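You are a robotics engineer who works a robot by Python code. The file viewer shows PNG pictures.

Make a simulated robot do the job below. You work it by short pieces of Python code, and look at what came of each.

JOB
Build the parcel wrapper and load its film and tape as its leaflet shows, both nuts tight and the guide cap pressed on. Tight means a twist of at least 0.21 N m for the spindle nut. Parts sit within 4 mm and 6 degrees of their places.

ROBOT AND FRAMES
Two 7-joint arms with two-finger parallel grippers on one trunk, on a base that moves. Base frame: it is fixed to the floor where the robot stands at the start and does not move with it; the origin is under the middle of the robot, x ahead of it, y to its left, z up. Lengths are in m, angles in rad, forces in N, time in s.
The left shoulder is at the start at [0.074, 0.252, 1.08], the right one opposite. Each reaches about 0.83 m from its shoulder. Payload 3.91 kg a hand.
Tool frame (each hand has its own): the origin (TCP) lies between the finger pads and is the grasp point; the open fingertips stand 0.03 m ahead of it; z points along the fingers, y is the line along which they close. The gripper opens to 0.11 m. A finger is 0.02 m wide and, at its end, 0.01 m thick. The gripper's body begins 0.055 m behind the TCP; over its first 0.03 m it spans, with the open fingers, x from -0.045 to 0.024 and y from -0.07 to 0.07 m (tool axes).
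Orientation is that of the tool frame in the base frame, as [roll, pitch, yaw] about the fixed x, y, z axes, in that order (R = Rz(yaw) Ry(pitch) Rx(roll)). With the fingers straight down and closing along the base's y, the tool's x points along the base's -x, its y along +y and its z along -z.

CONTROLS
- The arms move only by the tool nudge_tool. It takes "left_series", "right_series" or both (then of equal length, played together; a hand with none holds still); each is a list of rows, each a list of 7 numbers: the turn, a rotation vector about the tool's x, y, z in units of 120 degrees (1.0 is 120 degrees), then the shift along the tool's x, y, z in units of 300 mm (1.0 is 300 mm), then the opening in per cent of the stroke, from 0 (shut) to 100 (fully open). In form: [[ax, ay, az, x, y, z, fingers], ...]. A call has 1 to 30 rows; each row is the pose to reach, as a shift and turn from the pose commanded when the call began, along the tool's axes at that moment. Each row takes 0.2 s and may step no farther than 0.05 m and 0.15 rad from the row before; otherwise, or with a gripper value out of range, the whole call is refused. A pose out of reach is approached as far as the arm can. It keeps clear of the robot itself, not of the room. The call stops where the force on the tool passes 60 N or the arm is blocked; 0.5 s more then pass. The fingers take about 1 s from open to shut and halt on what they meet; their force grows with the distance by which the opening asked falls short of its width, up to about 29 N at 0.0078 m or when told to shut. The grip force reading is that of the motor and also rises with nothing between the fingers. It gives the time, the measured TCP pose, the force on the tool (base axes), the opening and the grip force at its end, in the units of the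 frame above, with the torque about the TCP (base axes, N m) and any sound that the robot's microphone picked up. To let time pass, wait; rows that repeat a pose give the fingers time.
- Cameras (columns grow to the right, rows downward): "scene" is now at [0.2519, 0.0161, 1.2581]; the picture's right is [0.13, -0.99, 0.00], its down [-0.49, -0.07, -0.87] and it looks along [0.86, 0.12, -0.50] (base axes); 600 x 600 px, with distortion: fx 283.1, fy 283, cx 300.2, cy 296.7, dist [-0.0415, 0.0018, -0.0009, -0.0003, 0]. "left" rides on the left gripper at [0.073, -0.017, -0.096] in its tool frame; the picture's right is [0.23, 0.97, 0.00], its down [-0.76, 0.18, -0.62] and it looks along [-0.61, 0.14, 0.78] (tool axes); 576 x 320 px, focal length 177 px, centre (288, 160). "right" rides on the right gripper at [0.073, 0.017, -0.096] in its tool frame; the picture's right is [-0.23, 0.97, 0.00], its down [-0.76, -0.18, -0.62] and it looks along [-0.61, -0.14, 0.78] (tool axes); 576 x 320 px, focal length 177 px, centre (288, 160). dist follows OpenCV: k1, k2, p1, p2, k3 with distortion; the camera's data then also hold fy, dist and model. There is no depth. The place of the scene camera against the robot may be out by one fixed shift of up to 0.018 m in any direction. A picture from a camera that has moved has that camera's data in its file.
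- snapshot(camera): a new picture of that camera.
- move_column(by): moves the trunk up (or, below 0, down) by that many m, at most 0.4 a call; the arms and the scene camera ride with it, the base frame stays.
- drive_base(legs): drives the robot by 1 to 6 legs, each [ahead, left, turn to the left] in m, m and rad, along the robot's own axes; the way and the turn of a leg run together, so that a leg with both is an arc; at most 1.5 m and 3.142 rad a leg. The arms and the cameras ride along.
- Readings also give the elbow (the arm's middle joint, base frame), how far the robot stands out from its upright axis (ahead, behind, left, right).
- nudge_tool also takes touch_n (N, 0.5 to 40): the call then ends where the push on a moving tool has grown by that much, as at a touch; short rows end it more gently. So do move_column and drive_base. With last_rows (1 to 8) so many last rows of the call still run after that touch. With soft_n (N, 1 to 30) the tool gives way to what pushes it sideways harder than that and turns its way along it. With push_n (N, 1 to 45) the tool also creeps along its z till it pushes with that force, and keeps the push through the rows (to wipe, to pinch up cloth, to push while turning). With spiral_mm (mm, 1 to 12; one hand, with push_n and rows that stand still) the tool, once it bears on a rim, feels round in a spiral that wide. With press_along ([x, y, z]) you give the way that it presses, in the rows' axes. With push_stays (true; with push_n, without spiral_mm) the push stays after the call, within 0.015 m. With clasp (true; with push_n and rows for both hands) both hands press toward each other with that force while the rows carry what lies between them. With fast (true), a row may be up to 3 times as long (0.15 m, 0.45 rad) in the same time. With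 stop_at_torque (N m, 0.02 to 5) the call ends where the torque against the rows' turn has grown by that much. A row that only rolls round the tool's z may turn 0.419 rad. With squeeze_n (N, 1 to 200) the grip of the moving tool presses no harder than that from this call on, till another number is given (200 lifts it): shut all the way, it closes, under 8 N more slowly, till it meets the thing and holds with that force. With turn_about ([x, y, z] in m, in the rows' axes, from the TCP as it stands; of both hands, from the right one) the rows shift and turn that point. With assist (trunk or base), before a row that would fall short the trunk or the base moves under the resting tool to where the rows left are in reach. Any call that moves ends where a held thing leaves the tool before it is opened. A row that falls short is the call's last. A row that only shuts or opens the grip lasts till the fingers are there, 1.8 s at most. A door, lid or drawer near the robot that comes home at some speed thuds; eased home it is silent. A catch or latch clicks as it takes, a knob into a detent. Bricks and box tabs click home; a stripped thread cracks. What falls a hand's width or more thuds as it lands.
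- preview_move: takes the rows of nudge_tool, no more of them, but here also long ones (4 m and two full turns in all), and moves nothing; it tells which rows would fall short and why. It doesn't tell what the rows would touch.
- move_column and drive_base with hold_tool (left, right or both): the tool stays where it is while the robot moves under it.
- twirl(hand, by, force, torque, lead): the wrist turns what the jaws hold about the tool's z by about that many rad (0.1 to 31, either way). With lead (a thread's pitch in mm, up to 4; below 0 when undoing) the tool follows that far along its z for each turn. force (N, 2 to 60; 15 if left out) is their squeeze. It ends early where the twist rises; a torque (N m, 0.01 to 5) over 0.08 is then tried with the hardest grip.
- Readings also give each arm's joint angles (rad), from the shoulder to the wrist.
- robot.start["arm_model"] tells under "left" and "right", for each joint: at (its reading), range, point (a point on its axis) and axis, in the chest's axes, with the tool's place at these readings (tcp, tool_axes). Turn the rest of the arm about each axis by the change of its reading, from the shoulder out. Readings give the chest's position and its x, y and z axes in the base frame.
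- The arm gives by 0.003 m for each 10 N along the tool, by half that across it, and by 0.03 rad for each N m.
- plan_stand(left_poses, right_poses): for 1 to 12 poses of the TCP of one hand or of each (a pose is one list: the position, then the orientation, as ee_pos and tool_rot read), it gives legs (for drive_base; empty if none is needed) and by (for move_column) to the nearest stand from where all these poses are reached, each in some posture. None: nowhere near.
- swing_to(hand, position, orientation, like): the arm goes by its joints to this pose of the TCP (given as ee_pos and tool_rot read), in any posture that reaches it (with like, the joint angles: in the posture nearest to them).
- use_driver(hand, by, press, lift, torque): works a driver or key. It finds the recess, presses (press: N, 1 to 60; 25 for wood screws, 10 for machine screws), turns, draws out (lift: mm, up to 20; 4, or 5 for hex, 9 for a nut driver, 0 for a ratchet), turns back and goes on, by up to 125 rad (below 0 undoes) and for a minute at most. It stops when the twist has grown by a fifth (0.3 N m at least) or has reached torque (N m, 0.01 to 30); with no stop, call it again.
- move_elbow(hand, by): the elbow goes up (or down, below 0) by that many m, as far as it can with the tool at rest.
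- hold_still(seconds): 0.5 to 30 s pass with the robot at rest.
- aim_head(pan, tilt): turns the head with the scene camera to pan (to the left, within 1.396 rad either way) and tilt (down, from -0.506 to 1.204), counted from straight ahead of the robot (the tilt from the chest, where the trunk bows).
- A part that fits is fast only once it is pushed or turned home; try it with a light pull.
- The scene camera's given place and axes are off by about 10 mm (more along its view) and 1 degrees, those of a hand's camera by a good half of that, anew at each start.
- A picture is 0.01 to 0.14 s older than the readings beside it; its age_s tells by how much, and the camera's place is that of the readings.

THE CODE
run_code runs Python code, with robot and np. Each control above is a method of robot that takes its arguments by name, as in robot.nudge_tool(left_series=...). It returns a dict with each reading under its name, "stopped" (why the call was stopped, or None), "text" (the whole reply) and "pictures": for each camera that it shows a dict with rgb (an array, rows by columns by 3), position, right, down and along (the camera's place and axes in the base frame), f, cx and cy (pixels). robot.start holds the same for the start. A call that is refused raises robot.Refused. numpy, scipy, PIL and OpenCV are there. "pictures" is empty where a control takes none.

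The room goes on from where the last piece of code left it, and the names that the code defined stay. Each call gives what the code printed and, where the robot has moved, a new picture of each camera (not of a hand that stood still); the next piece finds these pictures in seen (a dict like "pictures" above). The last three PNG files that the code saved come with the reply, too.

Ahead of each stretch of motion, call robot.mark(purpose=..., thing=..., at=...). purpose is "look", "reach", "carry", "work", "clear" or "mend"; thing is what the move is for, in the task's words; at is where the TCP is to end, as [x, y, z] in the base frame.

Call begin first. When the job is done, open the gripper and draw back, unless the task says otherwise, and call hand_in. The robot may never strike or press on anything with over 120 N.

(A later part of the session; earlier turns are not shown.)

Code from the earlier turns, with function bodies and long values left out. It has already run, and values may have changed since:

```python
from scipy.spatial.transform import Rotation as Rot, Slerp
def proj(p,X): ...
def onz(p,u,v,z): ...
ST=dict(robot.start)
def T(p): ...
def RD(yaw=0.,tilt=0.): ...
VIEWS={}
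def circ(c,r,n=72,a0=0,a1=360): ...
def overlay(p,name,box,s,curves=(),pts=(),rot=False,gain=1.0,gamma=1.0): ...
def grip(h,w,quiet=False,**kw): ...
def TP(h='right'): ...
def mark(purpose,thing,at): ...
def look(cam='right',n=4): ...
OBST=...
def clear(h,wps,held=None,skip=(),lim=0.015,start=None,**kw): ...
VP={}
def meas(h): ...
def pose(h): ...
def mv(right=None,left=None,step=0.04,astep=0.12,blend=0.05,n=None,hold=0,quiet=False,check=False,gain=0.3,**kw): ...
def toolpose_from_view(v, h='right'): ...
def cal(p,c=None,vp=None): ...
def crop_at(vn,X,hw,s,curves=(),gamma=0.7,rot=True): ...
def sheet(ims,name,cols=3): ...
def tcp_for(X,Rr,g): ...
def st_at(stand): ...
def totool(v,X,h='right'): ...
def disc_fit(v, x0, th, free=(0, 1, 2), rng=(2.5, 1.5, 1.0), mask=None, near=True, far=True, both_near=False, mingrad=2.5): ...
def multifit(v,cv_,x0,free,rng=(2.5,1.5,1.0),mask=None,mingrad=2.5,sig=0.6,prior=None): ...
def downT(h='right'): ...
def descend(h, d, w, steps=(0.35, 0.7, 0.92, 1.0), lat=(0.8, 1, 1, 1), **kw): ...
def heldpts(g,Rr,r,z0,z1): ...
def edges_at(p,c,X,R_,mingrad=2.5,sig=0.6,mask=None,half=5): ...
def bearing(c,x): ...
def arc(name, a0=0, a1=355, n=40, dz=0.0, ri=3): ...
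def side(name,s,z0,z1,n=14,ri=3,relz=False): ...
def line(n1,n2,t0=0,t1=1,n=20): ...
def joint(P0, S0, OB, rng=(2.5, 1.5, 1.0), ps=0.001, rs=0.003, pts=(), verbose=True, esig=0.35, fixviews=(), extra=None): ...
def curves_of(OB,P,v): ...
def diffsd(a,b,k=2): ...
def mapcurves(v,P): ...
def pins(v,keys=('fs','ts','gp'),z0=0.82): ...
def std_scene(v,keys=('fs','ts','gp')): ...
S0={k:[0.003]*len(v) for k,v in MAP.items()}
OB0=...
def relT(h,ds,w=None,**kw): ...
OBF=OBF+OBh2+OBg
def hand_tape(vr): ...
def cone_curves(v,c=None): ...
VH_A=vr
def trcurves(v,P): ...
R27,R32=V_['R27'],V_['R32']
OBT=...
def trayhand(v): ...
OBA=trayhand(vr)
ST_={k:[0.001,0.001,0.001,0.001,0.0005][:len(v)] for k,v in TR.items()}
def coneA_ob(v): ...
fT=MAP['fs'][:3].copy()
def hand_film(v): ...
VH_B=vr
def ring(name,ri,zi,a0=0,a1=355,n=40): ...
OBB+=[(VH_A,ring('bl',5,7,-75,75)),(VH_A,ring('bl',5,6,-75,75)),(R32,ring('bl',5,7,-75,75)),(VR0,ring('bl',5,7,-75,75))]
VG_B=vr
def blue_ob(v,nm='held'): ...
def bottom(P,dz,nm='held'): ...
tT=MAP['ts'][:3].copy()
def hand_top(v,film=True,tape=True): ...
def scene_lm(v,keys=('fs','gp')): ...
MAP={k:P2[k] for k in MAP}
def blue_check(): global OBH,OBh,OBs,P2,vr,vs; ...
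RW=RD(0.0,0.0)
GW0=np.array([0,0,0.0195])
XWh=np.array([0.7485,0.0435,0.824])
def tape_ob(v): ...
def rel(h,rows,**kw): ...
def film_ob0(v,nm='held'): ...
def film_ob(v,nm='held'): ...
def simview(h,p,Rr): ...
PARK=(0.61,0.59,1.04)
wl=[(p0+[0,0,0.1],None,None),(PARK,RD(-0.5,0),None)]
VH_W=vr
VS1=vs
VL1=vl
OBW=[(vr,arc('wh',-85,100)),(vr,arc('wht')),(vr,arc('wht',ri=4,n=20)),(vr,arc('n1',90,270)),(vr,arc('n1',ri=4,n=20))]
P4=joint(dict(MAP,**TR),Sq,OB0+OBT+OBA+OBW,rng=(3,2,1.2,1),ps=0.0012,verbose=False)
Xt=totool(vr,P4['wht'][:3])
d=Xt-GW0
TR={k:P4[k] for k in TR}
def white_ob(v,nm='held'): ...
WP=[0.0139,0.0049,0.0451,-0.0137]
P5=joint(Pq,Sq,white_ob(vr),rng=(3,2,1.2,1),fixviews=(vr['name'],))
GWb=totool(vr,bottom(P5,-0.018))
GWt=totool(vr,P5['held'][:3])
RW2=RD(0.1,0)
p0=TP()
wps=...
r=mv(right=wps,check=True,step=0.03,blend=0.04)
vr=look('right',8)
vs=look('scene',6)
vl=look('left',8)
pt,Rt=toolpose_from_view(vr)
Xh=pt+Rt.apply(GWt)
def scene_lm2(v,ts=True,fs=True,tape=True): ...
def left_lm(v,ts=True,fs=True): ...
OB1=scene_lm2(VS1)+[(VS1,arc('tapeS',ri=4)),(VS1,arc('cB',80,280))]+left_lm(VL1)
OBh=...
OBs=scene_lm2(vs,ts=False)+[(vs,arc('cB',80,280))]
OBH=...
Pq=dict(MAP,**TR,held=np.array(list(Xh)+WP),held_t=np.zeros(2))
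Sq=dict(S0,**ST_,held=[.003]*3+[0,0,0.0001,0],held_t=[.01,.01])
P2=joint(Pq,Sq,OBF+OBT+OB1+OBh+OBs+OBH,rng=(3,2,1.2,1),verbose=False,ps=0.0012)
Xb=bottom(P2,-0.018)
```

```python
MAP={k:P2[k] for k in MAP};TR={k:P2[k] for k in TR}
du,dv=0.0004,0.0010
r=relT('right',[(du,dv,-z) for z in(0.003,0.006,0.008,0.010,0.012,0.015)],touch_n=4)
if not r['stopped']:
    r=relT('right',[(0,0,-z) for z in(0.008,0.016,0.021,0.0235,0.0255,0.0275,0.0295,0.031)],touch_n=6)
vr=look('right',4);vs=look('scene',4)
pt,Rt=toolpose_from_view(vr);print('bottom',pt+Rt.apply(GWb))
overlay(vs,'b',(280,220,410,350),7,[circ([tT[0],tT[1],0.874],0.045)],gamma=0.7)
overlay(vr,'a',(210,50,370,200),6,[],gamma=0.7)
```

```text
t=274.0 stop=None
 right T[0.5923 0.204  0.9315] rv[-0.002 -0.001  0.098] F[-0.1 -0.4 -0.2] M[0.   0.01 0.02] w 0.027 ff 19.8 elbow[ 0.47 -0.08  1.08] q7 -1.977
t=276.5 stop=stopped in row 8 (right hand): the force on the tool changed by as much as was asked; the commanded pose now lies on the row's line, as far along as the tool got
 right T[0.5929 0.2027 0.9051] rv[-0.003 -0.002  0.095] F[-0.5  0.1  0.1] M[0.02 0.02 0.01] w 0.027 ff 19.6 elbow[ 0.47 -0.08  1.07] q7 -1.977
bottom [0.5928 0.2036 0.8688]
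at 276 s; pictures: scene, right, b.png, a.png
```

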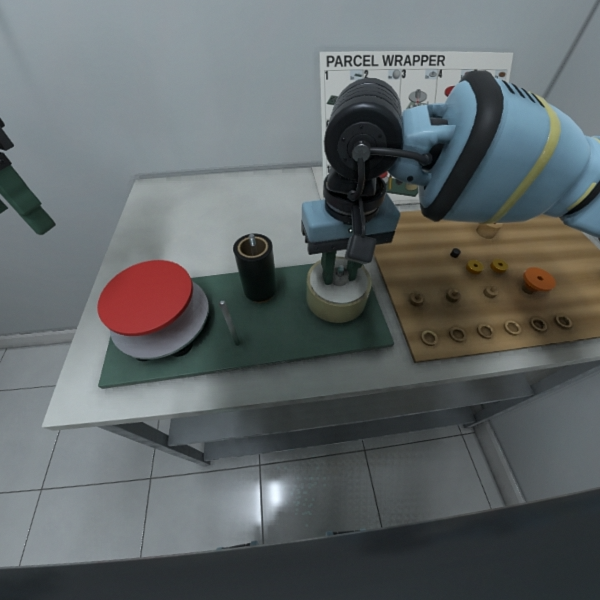

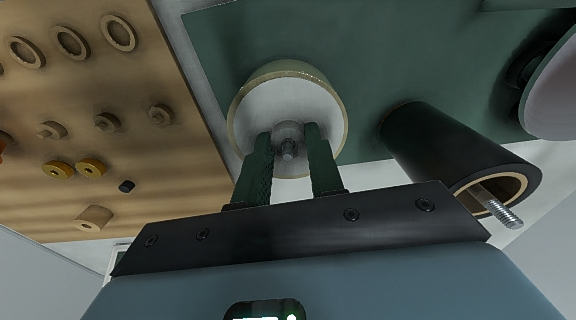

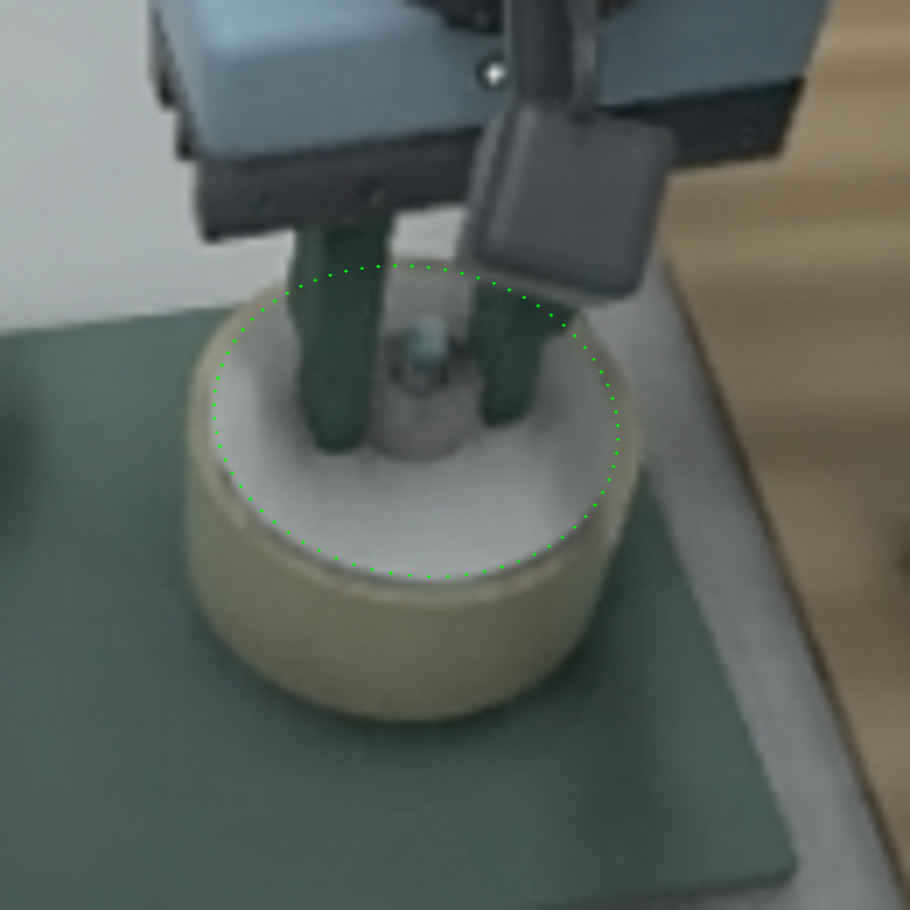

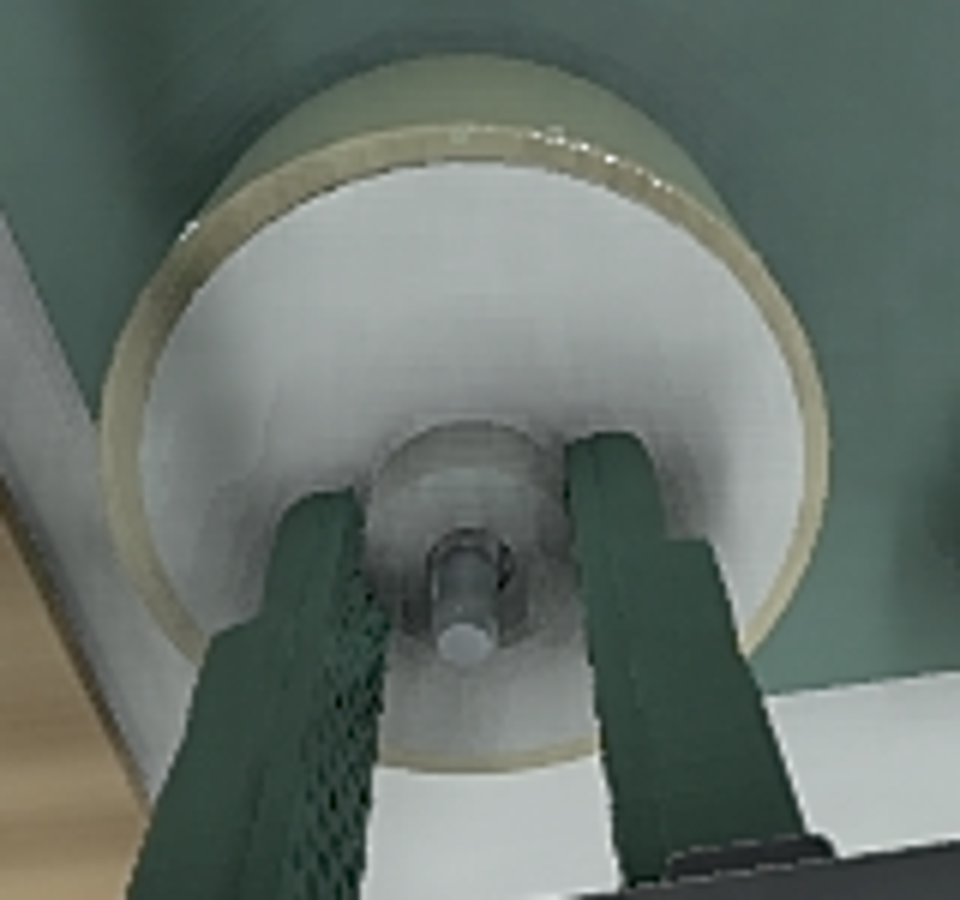

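```python
OBST['whiteS']=(tT[0],tT[1],0.045,0.81,0.874);OBST['whiteS2']=(tT[0],tT[1],0.014,0.81,0.888)
mark('clear','white flange',TP()+[0,0,0.05])
r=grip('right',0.046,quiet=True)
RC=RD(-0.2,0);GC0=np.array([0,0,0.022]);XC=TR['cB'][:3].copy();ph=tcp_for(XC+[0,0,0.022],RC,GC0);p0=TP()
wps=[(p0+[0,0,0.06],None,None),((0.586,0.0,0.955),RD(-0.05,0),0.06),(ph+[0,0.01,0.04],RC,0.068),(ph,RC,None)]
clear('right',wps,lim=0.02,blend=0.03)
mark('reach','upper orange cone',tcp_for(XC,RC,GC0))
r=mv(right=wps,check=True,step=0.04,blend=0.03)
vr=look('right',8);VH_C=vr
OBC=[(vr,arc('cB')),(vr,arc('cB',ri=4,n=20)),(vr,arc('n1',90,270)),(vr,arc('n1',ri=4,n=20)),(vr,arc('n2',ri=4,n=20))]
Sq=dict(S0,**ST_);Sq['bl']=[.001]*3+[0]*5
P4=joint(dict(MAP,**TR),Sq,OB0+OBT+OBA+OBB+OBC,rng=(3,2,1.2,1),ps=0.0012,verbose=False)
print(P4['cB'],VP[vr['name']]*1000)
Xt=totool(vr,P4['cB'][:3]);d=Xt-GC0;print(Xt,T(pose('right')[1].apply(d)))
overlay(vr,'a',(220,60,440,200),6,curves_of(OBC,P4,vr),gamma=0.8)
```

```text
clearance {'tapesp': (0.0178, 'tip1', array([0.593, 0.203, 0.912])), 'cB': (0.0155, 'tip-1', array([ 0.583, -0.167,  0.884])), 'hubB2': (0.0153, 'tip1', array([0.593, 0.203, 0.912])), 'tapeR': (0.013, 'tip1', array([0.593, 0.203, 0.912])), 'whiteS': (0.008, 'tip1', array([0.593, 0.203, 0.912])), 'whiteS2': (0.008, 'tip1', array([0.593, 0.203, 0.912]))}
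t=280.0 stop=None
 right T[ 0.5841 -0.1668  0.8827] rv[ 0.002  0.002 -0.196] F[-0.1  0.1  0.1] M[-0.01  0.    0.02] w 0.068 ff 0.2 elbow[ 0.29 -0.25  1.07] q7 -2.599
[ 0.583  -0.1669  0.84    0.0259  0.005 ] [ 0.113  -0.3458 -0.6437 -1.2796  1.0691 -0.7394]
[ 0.0008 -0.0001  0.0424] [-0.0008  0.0001 -0.0204]
at 280 s; pictures: scene, right, a.png
```

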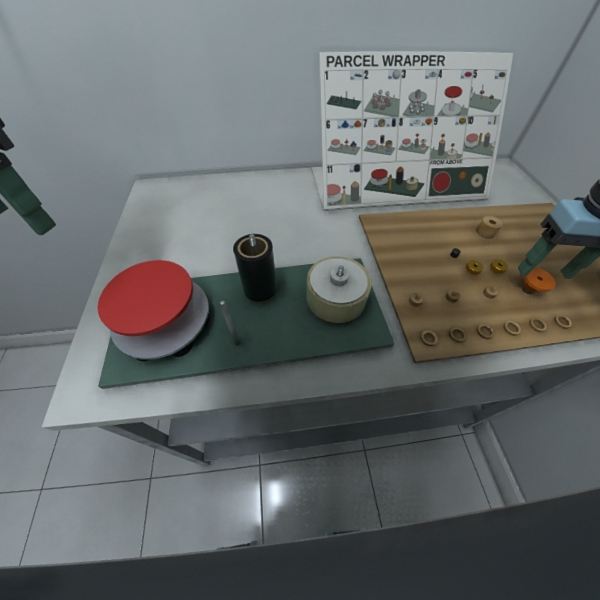

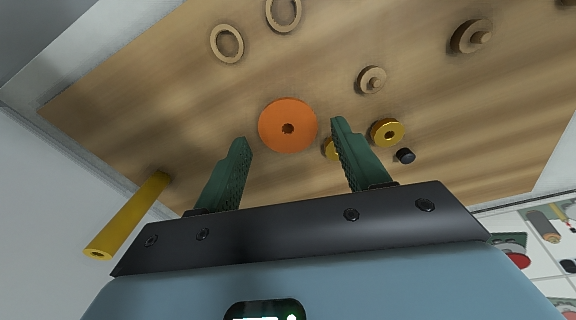

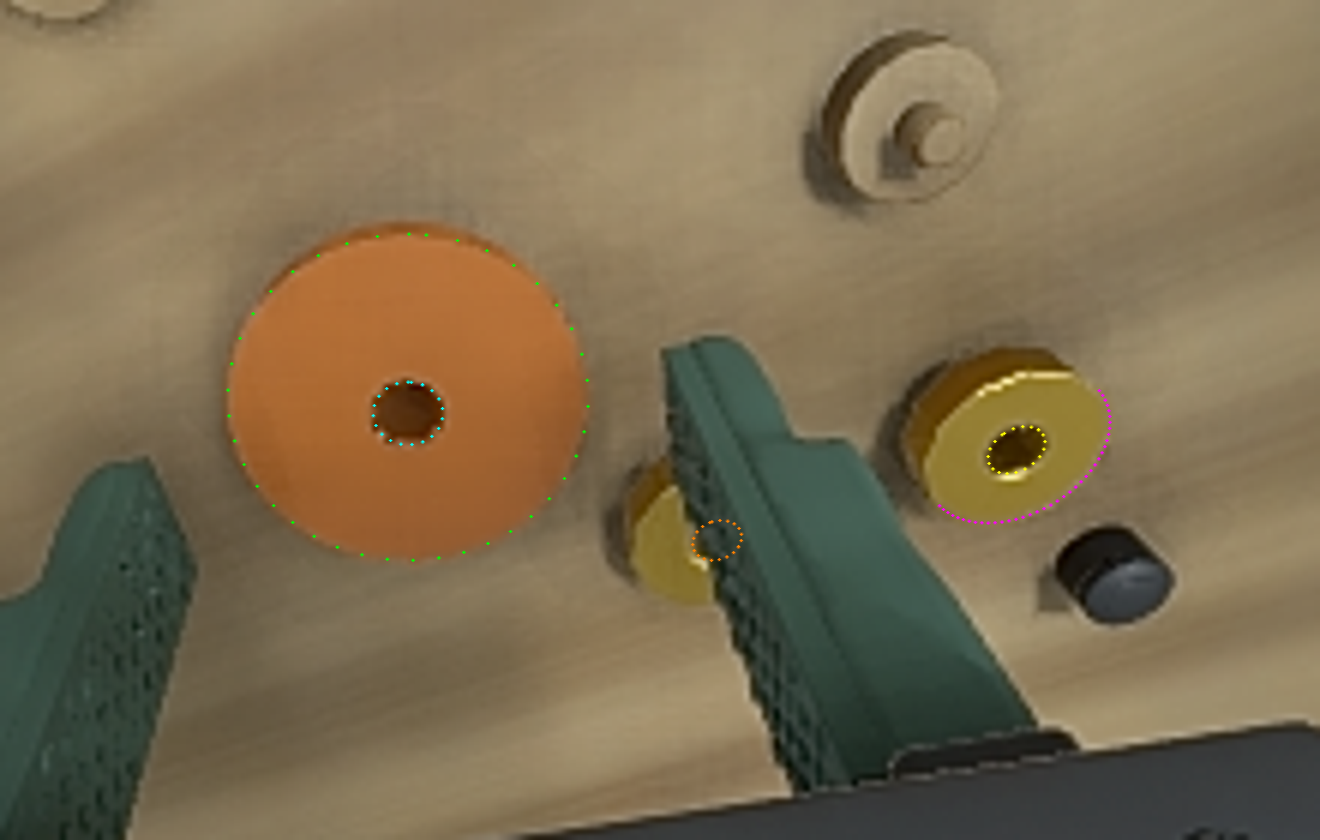

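```python
TR={k:P4[k] for k in TR}
r=descend('right',d,0.068,touch_n=6)
assert not r['stopped']
r=grip('right',0,squeeze_n=22);assert 0.048<ST['right_width']<0.054
vr=look('right',8)
pt,Rt=toolpose_from_view(vr);Xh=pt+Rt.apply(GC0)
def coneB_ob(v,nm='held'): return [(v,arc(nm,-65,65)),(v,arc(nm,110,250)),(v,arc(nm,ri=4,n=20)),(v,arc(nm,-50,50,dz=-0.006))]
Pq=dict(held=list(Xh)+[0.0259,0.005],held_t=[0,0]);Sq=dict(held=[.003]*3+[0]*2,held_t=[.01,.01])
P5=joint(Pq,Sq,coneB_ob(vr),rng=(2,1.2,1),fixviews=(vr['name'],))
GCb=totool(vr,bottom(P5,-0.024));GCt=totool(vr,P5['held'][:3]);print(GCt,GCb)
overlay(vr,'c',(230,80,350,190),8,curves_of(coneB_ob(vr),P5,vr),gamma=0.8)
assert np.linalg.norm(GCt-GC0)<0.003
OBST.pop('cB');RC2=RD(0.3,0);p0=TP();fT=MAP['fs'][:3].copy()
wps=[(p0+[0,0,0.05],None,None),(tcp_for([0.60,0.03,0.945],RD(0.0,0),GCb),RD(0.0,0),None),(tcp_for([fT[0]-0.002,fT[1]-0.02,0.975],RC2,GCb),RC2,None),(tcp_for([fT[0],fT[1]-0.0005,0.952],RC2,GCb),RC2,None)]
clear('right',wps,held=heldpts(GCb,RC,0.026,0,0.024),lim=0.025,blend=0.035)
mark('carry','upper orange cone',tcp_for([fT[0],fT[1],0.905],RC2,GCb))
r=mv(right=wps,check=True,step=0.035,blend=0.035)
vr=look('right',8);vs=look('scene',6);vl=look('left',8)
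pt,Rt=toolpose_from_view(vr);Xh=pt+Rt.apply(GCt)
Pq=dict(MAP,held=np.array(list(Xh)+[0.0259,0.005]),held_t=np.zeros(2))
overlay(vr,'a',(0,0,576,320),2.5,mapcurves(vr,MAP)[1:]+curves_of(coneB_ob(vr),Pq,vr),gamma=0.7)
sheet([crop_at(vs,fT,45,7,[arc('held')(Pq,cal(vs))],0.6),crop_at(vl,fT,45,7,[arc('held')(Pq,cal(vl))],0.6)],'b',2)
```

```text
t=281.4 stop=None
 right T[ 0.5834 -0.1664  0.8625] rv[ 0.002  0.002 -0.195] F[-0.2 -0.1 -0.5] M[-0.02  0.02 -0.04] w 0.068 ff 0.1 elbow[ 0.29 -0.25  1.07] q7 -2.599
t=282.4 stop=None
 right T[ 0.5834 -0.1664  0.8625] rv[ 0.002  0.002 -0.195] F[-0.4 -0.3  0.1] M[ 0.04 -0.04  0.  ] w 0.0497 ff 20.0 elbow[ 0.29 -0.25  1.07] q7 -2.592
 * left_mean force: [-0.02, 0.0, 0.12]
 * right_mean force: [-0.01, -0.18, 0.15]
held [ 0.584  -0.1664  0.841   0.0259  0.005 ] [0.2  0.12 0.42]
held_t [-0.0017 -0.0073] [7.4  7.63]
R155 [-0.  0.  0.  0.  0. -0.]
fit [(32, 0.12), (40, 0.1), (20, 0.45), (35, 0.12)]
[-0.0007  0.0001  0.0225] [-0.001   0.0001  0.0465]
clearance {'filmsp': (0.009, 'held', array([0.626, 0.329, 0.998])), 'n2': (0.0217, 'held', array([ 0.583, -0.166,  0.87 ])), 'table': (0.0201, 'held', array([ 0.583, -0.166,  0.87 ]))}
t=286.4 stop=None
 right T[0.6257 0.3295 0.9992] rv[ 0.001 -0.001  0.3  ] F[-0.   0.2  0.4] M[0. 0. 0.] w 0.0497 ff 19.6 elbow[0.5  0.05 1.13] q7 -2.197
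at 286 s; pictures: scene, right, c.png, a.png, b.png
```

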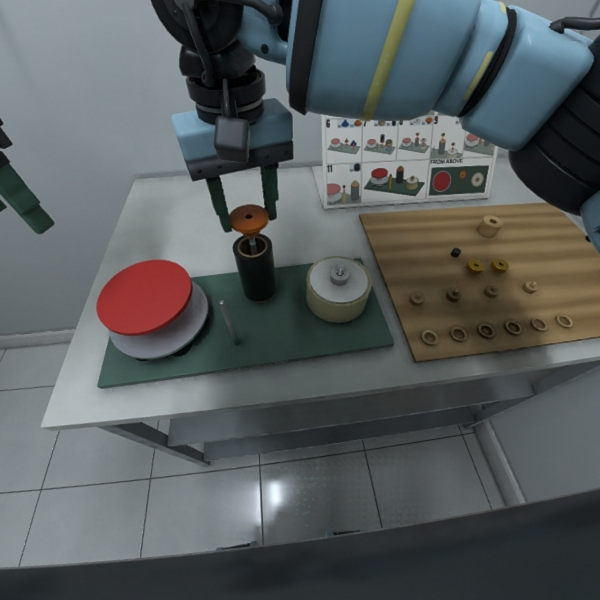

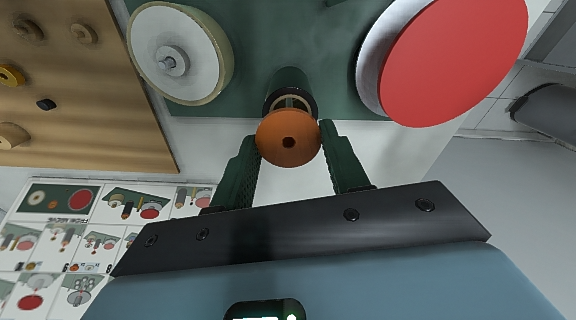

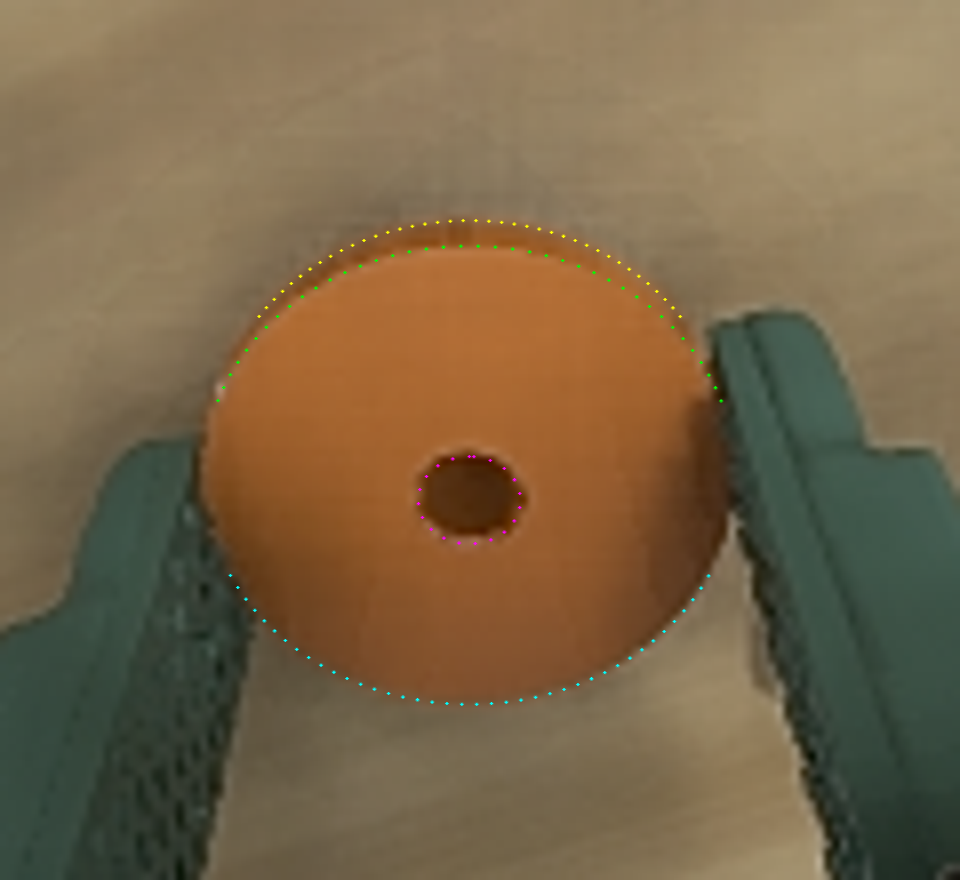

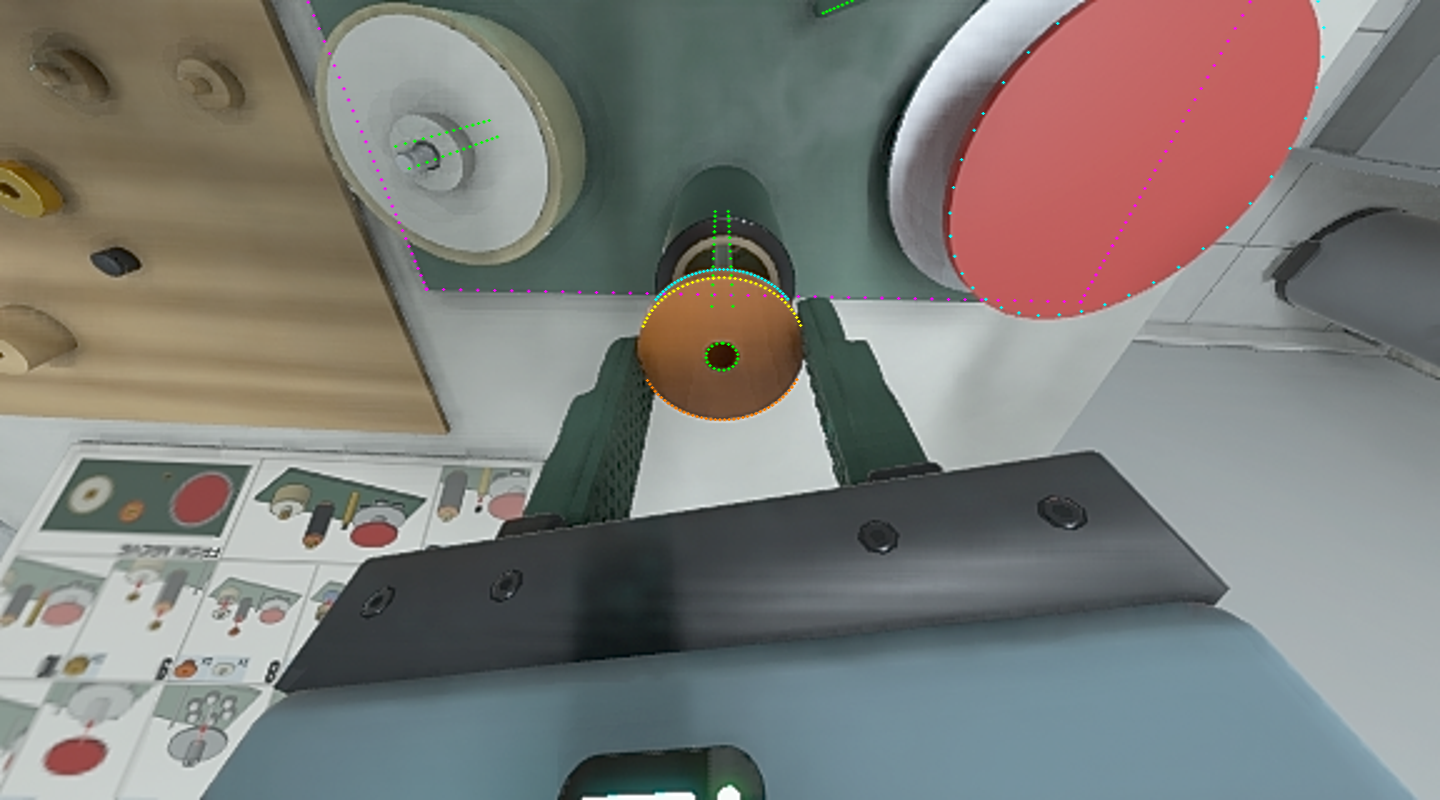

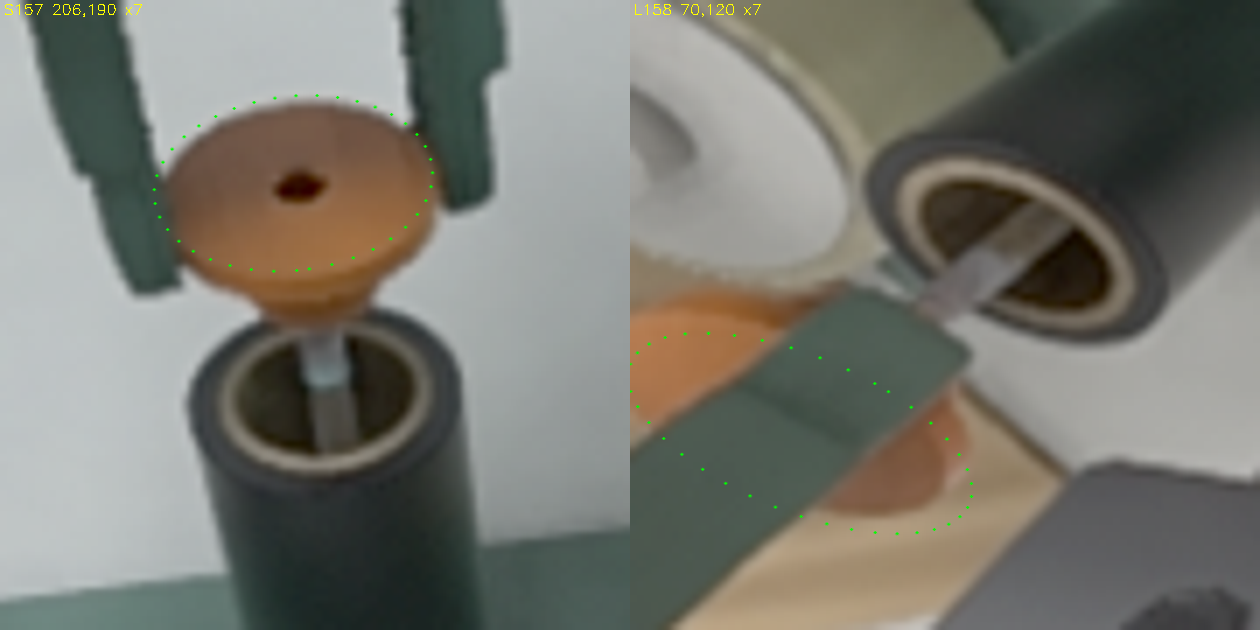

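```python
MAP['whiteS']=np.array([0.5925,0.2034,0.874,0.0451]);S0['whiteS']=[.001,.001,.001,0.0001]
def hand_filmtop(v): return [(v,arc('filmS',-60,60,ri=4)),(v,arc('red',-180,110)),(v,line('BL','BR',0.28,0.42)),(v,line('BL','BR',0.67,0.98)),(v,arc('whiteS')),(v,side('ts',1,0.889,0.9,8)),(v,side('ts',-1,0.889,0.9,8))]
OBh=hand_filmtop(vr)+[(vr,side('fs',s,0.895,0.918,8)) for s in(-1,1)]
OBs=scene_lm2(vs,ts=False,tape=False)+[(vs,arc('tapeS',-70,70)),(vs,arc('whiteS'))]+[(vs,side('fs',s,0.912,0.938,12)) for s in(-1,1)]
OBl=left_lm(vl,ts=False)+[(vl,side('fs',s,0.912,0.94,12)) for s in(-1,1)]+[(vl,arc('whiteS',-90,90))]
OBH=coneB_ob(vr)+[(vs,arc('held',110,250)),(vs,arc('held',ri=4,n=20)),(vs,arc('held',35,75,dz=-0.006)),(vs,arc('held',-60,-30,dz=-0.006)),(vl,arc('held',-150,-90))]
Pq=dict(MAP,held=np.array(list(Xh)+[0.0259,0.005]),held_t=np.zeros(2));Sq=dict(S0,held=[.003]*3+[0.0001,0],held_t=[.01,.01])
OBM=OBF+[o for o in OB1 if o not in [OB1[len(scene_lm2(VS1))+1]]]
P2=joint(Pq,Sq,OBM+OBh+OBs+OBl+OBH[:-1],rng=(3,2,1.2,1),verbose=False,ps=0.0012);Xb=bottom(P2,-0.024)
print(VP[vr['name']]*1000,VP[vl['name']]*1000,'spindle-held',(P2['fs'][:3]-Xb).round(4),diffsd('fs','held'),totool(vr,Xb),GCb,P2['held_t'],P2['filmS'],P2['fs'],P2['whiteS'],'meas',T(meas('right')[0]))
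overlay(vr,'a',(100,0,560,190),3,curves_of(OBh+OBH,P2,vr),gamma=0.7)
sheet([crop_at(vs,fT,45,7,curves_of(OBs+OBH,P2,vs),0.6),crop_at(vl,fT,45,7,curves_of(OBl,P2,vl)+[arc('held')(P2,cal(vl))],0.6)],'b',2)
```

```text
[-1.6809 -0.9282 -0.1323 -0.4268  0.425   1.299 ] [ 1.5663  1.465   0.7889 -2.5055  1.1083  3.1973] spindle-held [ 0.002   0.0011 -0.0107] [0.33 0.14] [-0.0001  0.0002  0.0456] [-0.001   0.0001  0.0465] [0.0005 0.0019] [0.6277 0.3312 0.9224 0.0282 0.0223] [0.6269 0.3302 0.943  0.004 ] [0.5924 0.2041 0.8736 0.045 ] meas [0.6257 0.3302 0.9998]
at 286 s; pictures: a.png, b.png
```

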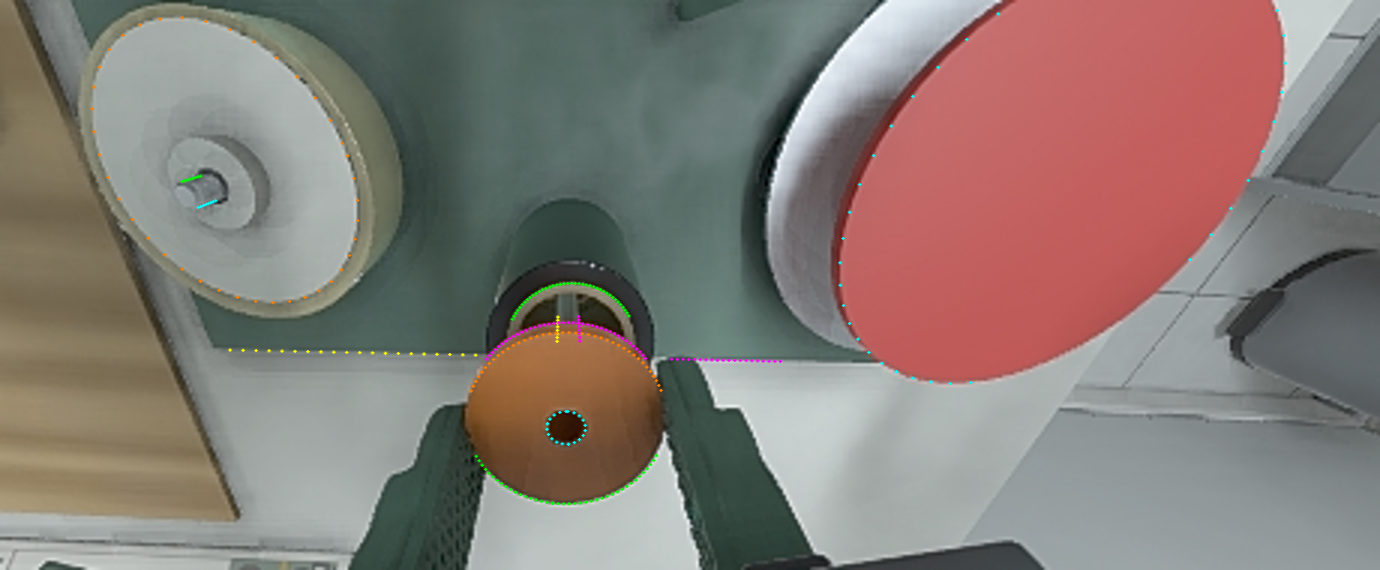

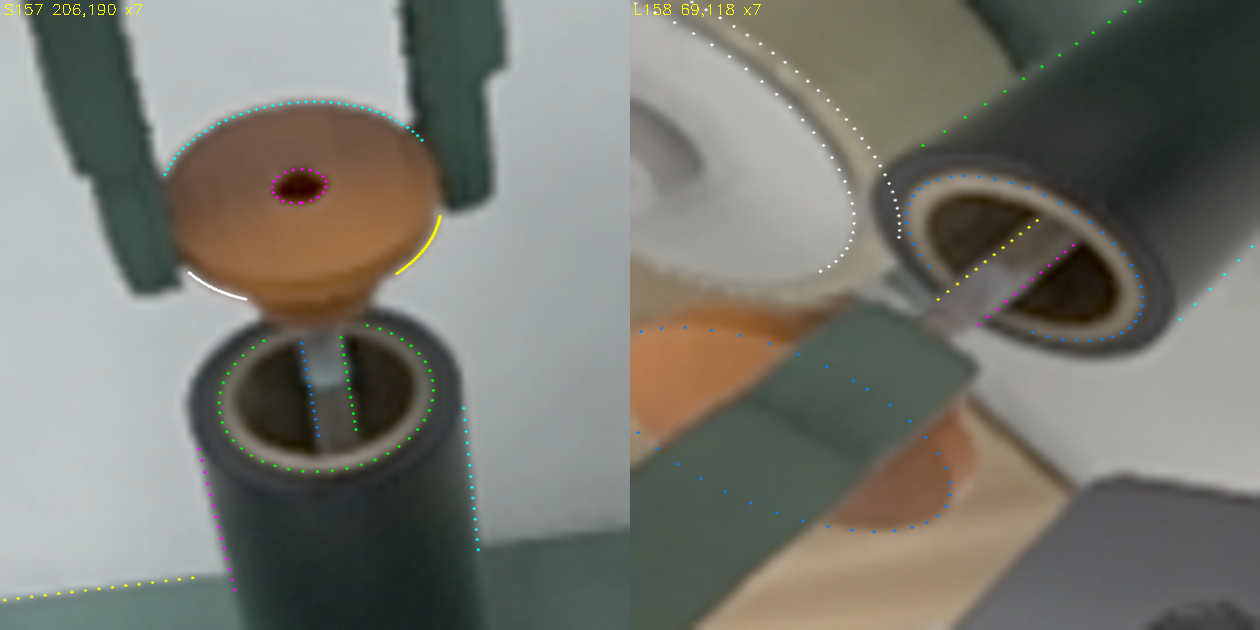

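```python
MAP={k:P2[k] for k in MAP}
du,dv=0.0019,0.0011
r=relT('right',[(du,dv,-z) for z in(0.004,0.008,0.010,0.012,0.014,0.017)],touch_n=4)
if not r['stopped']:
    r=relT('right',[(0,0,-z) for z in(0.008,0.018,0.024,0.027,0.029,0.0305,0.032,0.0335)],touch_n=5)
vr=look('right',4);vs=look('scene',4);vl=look('left',4)
pt,Rt=toolpose_from_view(vr);print('top',pt+Rt.apply(GCt))
sheet([crop_at(vs,fT,45,7,[],0.6),crop_at(vl,fT,45,7,[],0.6),crop_at(vr,fT-[0,0,.012],63,5,[],0.6)],'b',3)
```

```text
t=287.9 stop=None
 right T[0.6277 0.3306 0.9818] rv[ 0.001 -0.001  0.3  ] F[-0.5  0.2 -0.2] M[0. 0. 0.] w 0.0497 ff 20.1 elbow[0.5  0.05 1.13] q7 -2.197
t=290.1 stop=stopped in row 7 (right hand): the force on the tool changed by as much as was asked; the commanded pose now lies on the row's line, as far along as the tool got
 right T[0.6275 0.33   0.953 ] rv[ 0.004 -0.001  0.302] F[-0.2 -0.4  0.5] M[-0.02 -0.    0.05] w 0.0497 ff 19.6 elbow[0.5  0.05 1.11] q7 -2.192
top [0.627  0.3317 0.9311]
at 290 s; pictures: scene, right, b.png
```

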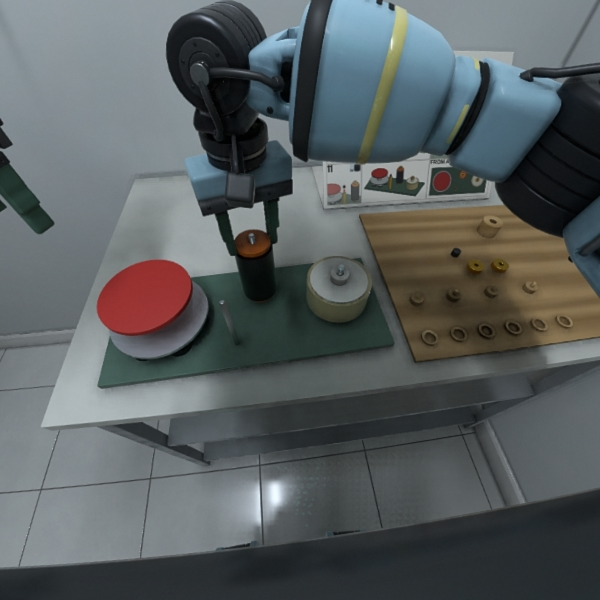

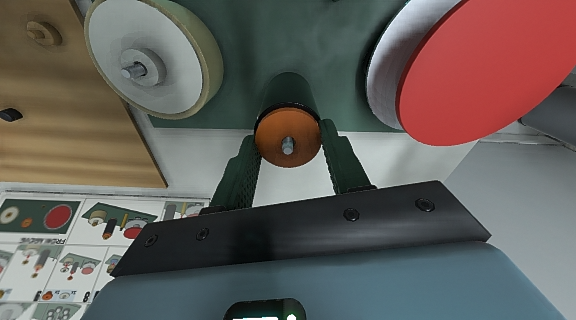

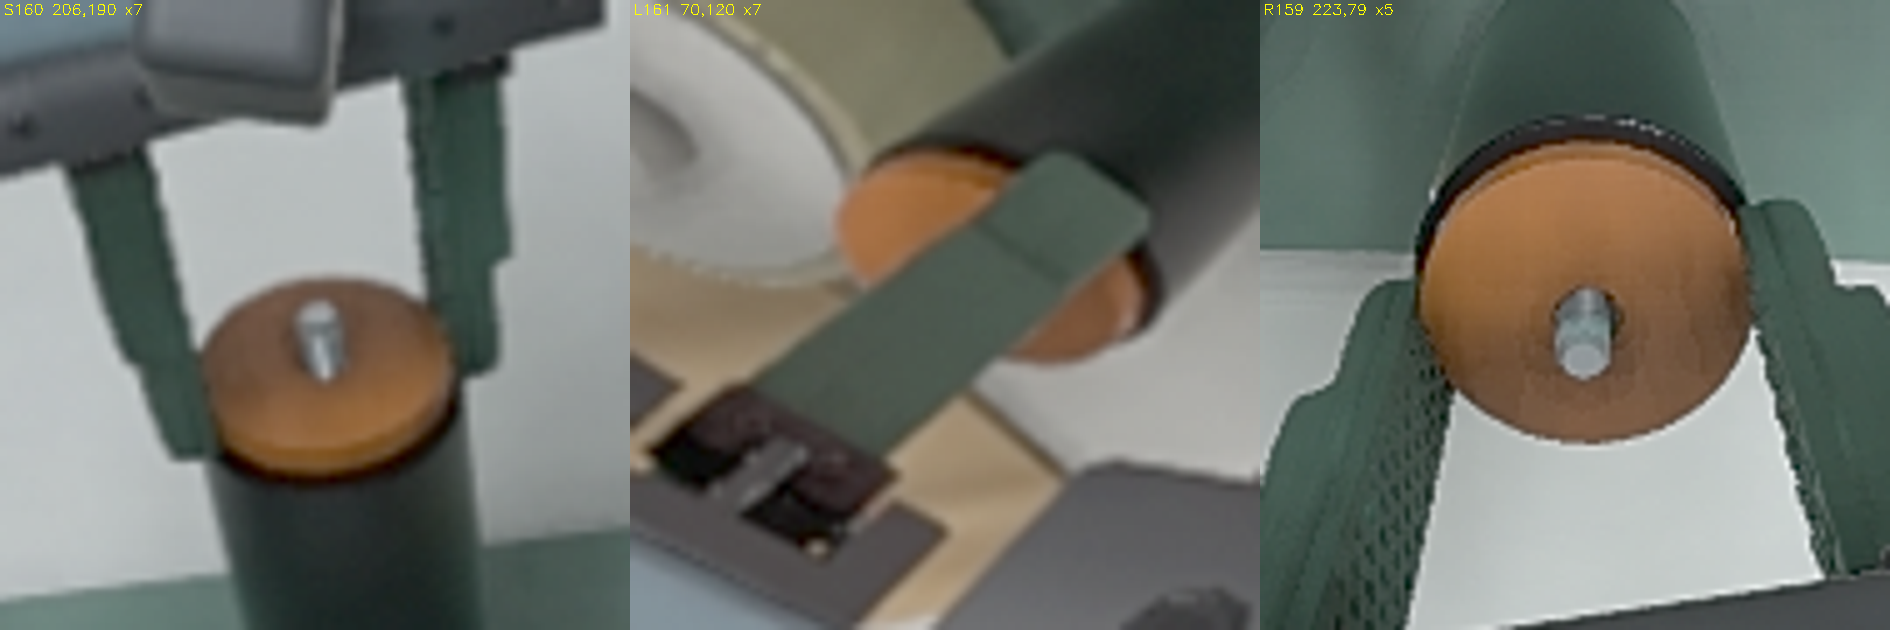

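```python
def nutc(v,k,th): c=cal(v);P={k:TR[k]};return [arc(k)(P,c),arc(k,-90,90,dz=-th)(P,c)]
sheet([crop_at(v,TR[k][:3],24,12,nutc(VIEWS[v] if isinstance(v,str) else v,k,0.010),0.7) for v,k in[('R98','n1'),(VH_A,'n2'),(VH_B,'n1'),(VH_C,'n1'),(VH_W,'n1'),(VG_B,'n1')]],'a')
V99=VIEWS['R99'];ts=MAP['ts']
cand=[(n,np.linalg.norm(cal(v)['position']-X)) for n,v in VIEWS.items() if v['cam']=='right' for X in(tT,fT) if 5<proj(cal(v),X)[0]<571 and 5<proj(cal(v),X)[1]<315 and (X-cal(v)['position'])@cal(v)['along']>0 and int(n[1:])>95];print(sorted(cand,key=lambda x:x[1])[:8])
def rungs(X,p): return [np.array([[X[0],X[1],X[2]-p*i] for i in range(int(0.016/p)+1)])]
sheet([crop_at('R99',tT-[0,0,.008],24,14,rungs(tT,0.00125),0.7),crop_at('R124',fT-[0,0,.008],28,12,rungs(fT,0.00125),0.7)] if 'R124' in VIEWS else [crop_at('R99',tT-[0,0,.008],24,14,rungs(tT,0.00125),0.7)],'b',2)
```

```text
[('R125', np.float64(0.10179914319573355)), ('R152', np.float64(0.12388510812458718)), ('R159', np.float64(0.12866161755196046)), ('R111', np.float64(0.13221315386606933)), ('R112', np.float64(0.13231822193841333)), ('R108', np.float64(0.13822865556919864)), ('R109', np.float64(0.13936417817239544)), ('R102', np.float64(0.14408789547586764))]
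at 290 s; pictures: a.png, b.png
```

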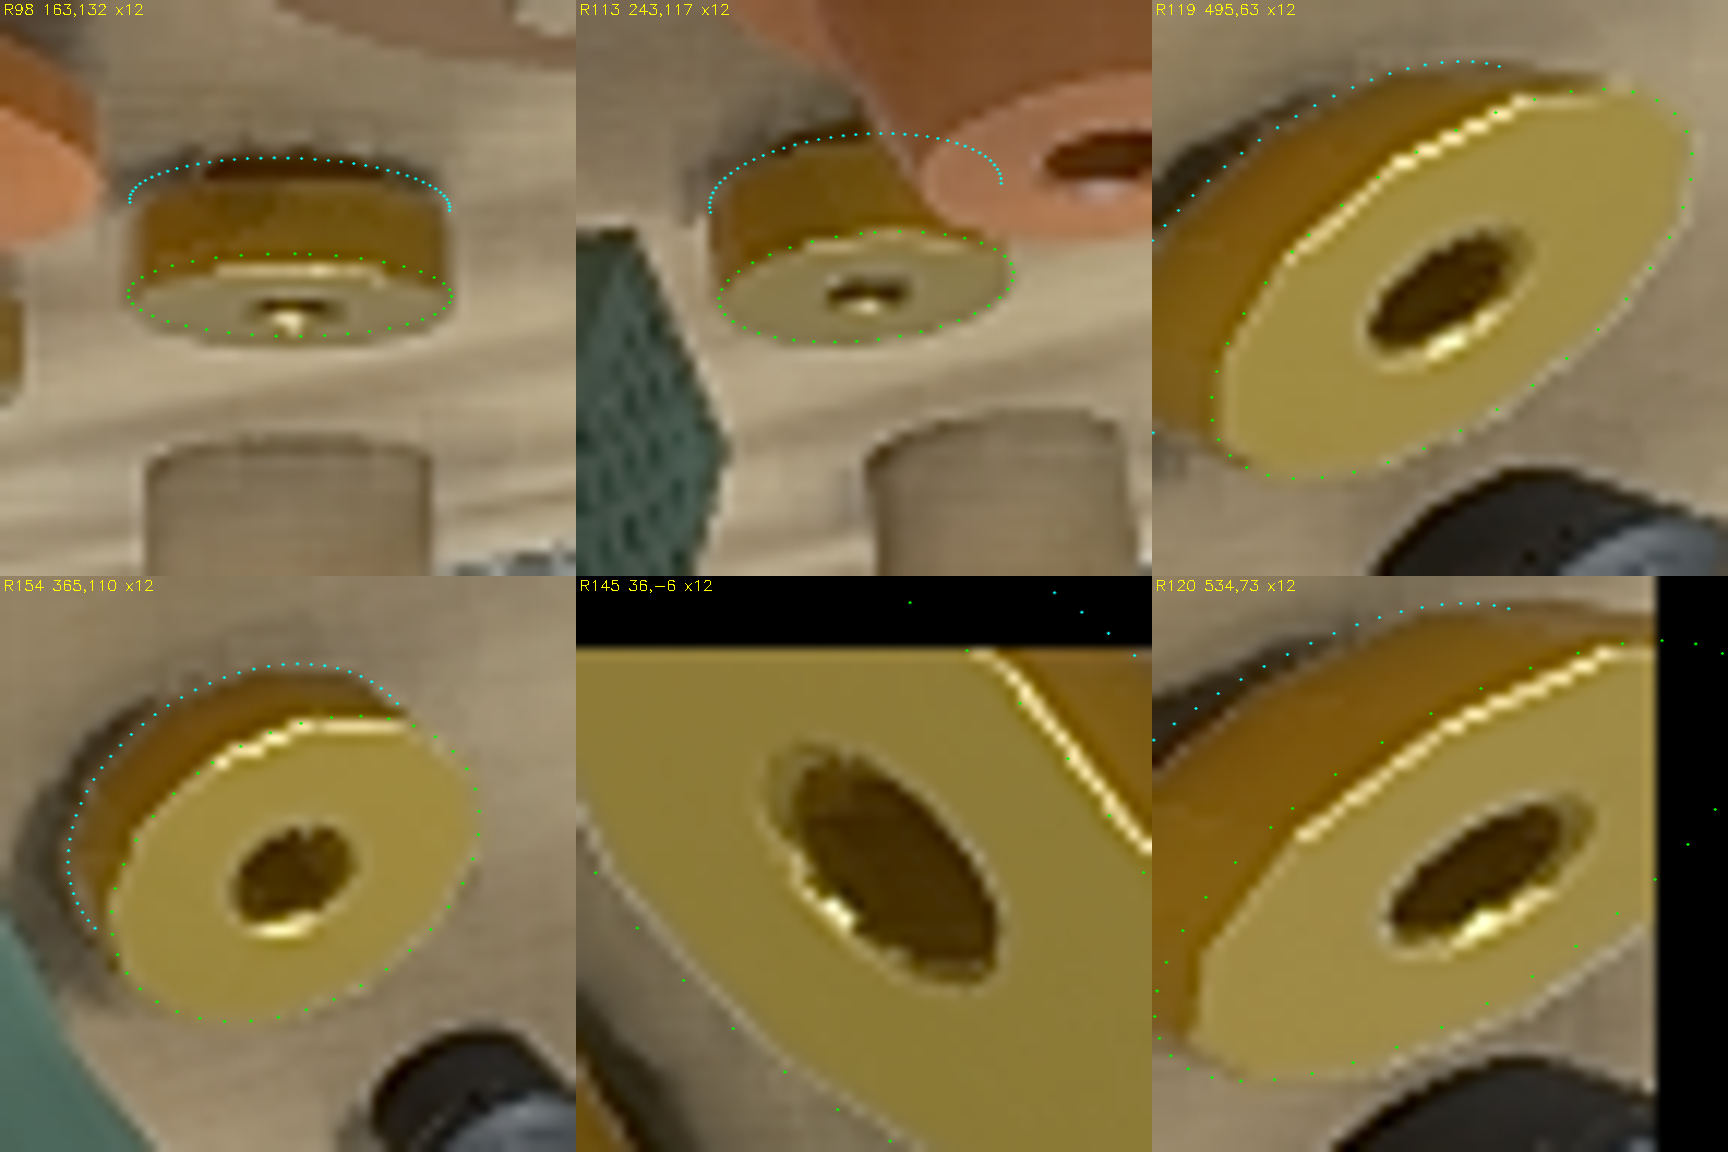

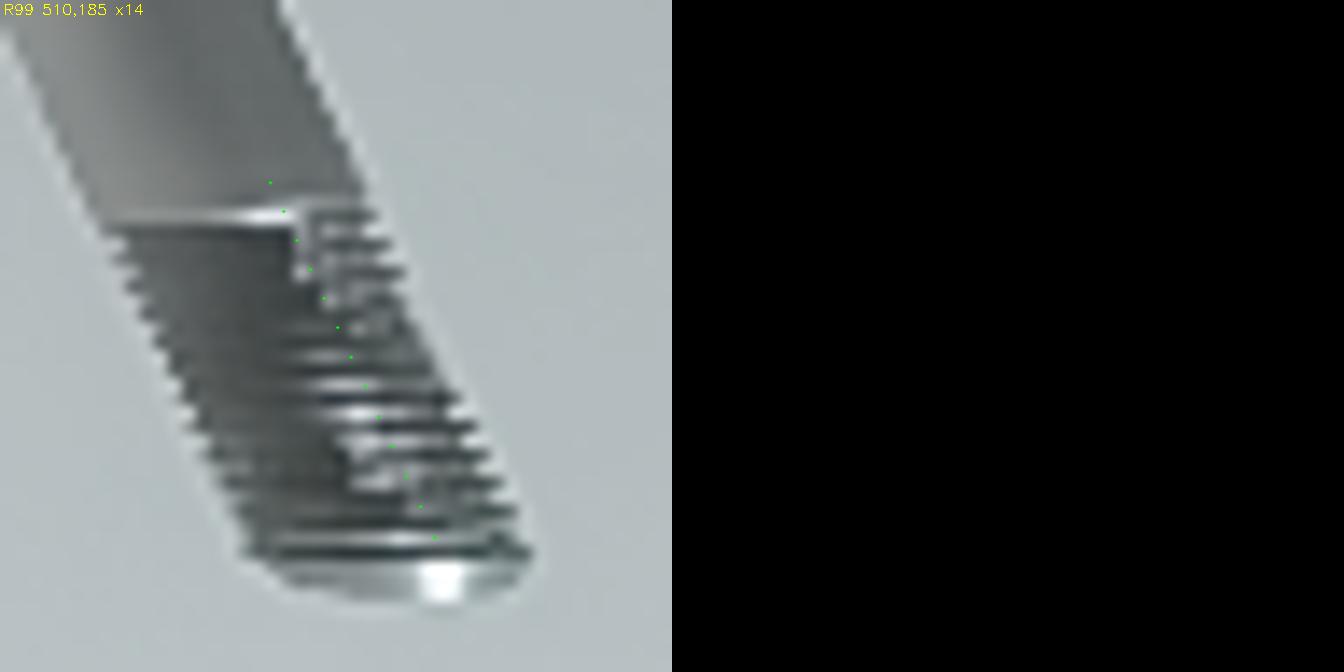

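```python
def poly(name,a0=0,a1=360,n=96,dz=0.,N=12):
    def f(P,c):
        x=P[name];b=bearing(c,x);a=np.radians(np.linspace(b+a0,b+a1,n));ph=P[name+'_p'][0]*10
        w=2*np.pi/N;rr=x[3]/np.cos((a-ph+w/2)%w-w/2);X=np.stack([rr*np.cos(a),rr*np.sin(a),0*a+dz],1)
        if name+'_t' in P: X=Rot.from_rotvec([*P[name+'_t'],0]).apply(X)
        return X+x[:3]
    return f
def nut_phase(k,views):
    out=[]
    for v,a0,a1 in views:
        c=cal(v);x=TR[k];b=bearing(c,x);X=circ(x[:3],0.0147,160,b+a0,b+a1);e,nr,ok=edges_at(v,c,X,2.0,mingrad=5)
        Pz=np.array([onz(c,u,w,x[2]) for u,w in e[ok]])-x[:3];a=np.arctan2(Pz[:,1],Pz[:,0]);rr=np.hypot(Pz[:,0],Pz[:,1])
        A=np.stack([a*0+1,np.cos(a),np.sin(a),np.cos(2*a),np.sin(2*a),np.cos(12*a),np.sin(12*a)],1);s=np.linalg.lstsq(A,rr,rcond=None)[0]
        out.append((v['name'],round(np.hypot(s[5],s[6])*1000,2),round((np.degrees(np.arctan2(s[6],s[5])/12)+15)%30,1)))
    print(k,'(amplitude mm, flat normal deg)',out)
nut_phase('n1',[(VH_B,85,275),(VH_C,85,275),(R32,200,275),(VG_B,-60,60),(VH_B,-70,70),(VH_C,-70,70)])
nut_phase('n2',[(VH_B,130,275),(R32,85,275),(VG_B,130,275),(VH_B,-70,0),(R32,-70,70)])
c=cal(VH_B)
for u,w in[(1400,160),(1525,98),(1288,260)]:
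    X=onz(c,495+(u-1152)/12,63+w/12,TR['n1'][2]-0.0004)-TR['n1'][:3];print(np.hypot(*X[:2]).round(4),(np.degrees(np.arctan2(X[1],X[0]))+15)%30)
sheet([crop_at(v,TR[k][:3],24,12,[],0.7) for v,k in[(VH_B,'n2'),(VG_B,'n2'),(R32,'n2')]],'a')
```

```text
n1 (amplitude mm, flat normal deg) [('R119', np.float64(0.13), np.float64(4.7)), ('R154', np.float64(0.15), np.float64(29.8)), ('R32', np.float64(1.25), np.float64(10.0)), ('R120', np.float64(0.29), np.float64(24.7)), ('R119', np.float64(0.22), np.float64(1.9)), ('R154', np.float64(0.18), np.float64(3.6))]
n2 (amplitude mm, flat normal deg) [('R119', np.float64(0.02), np.float64(8.4)), ('R32', np.float64(0.04), np.float64(16.8)), ('R120', np.float64(0.11), np.float64(12.9)), ('R119', np.float64(0.25), np.float64(9.3)), ('R32', np.float64(0.05), np.float64(3.7))]
0.0143 29.592237842305707
0.0147 0.5341945542574251
0.0138 1.6638056004605914
at 290 s; pictures: a.png
```

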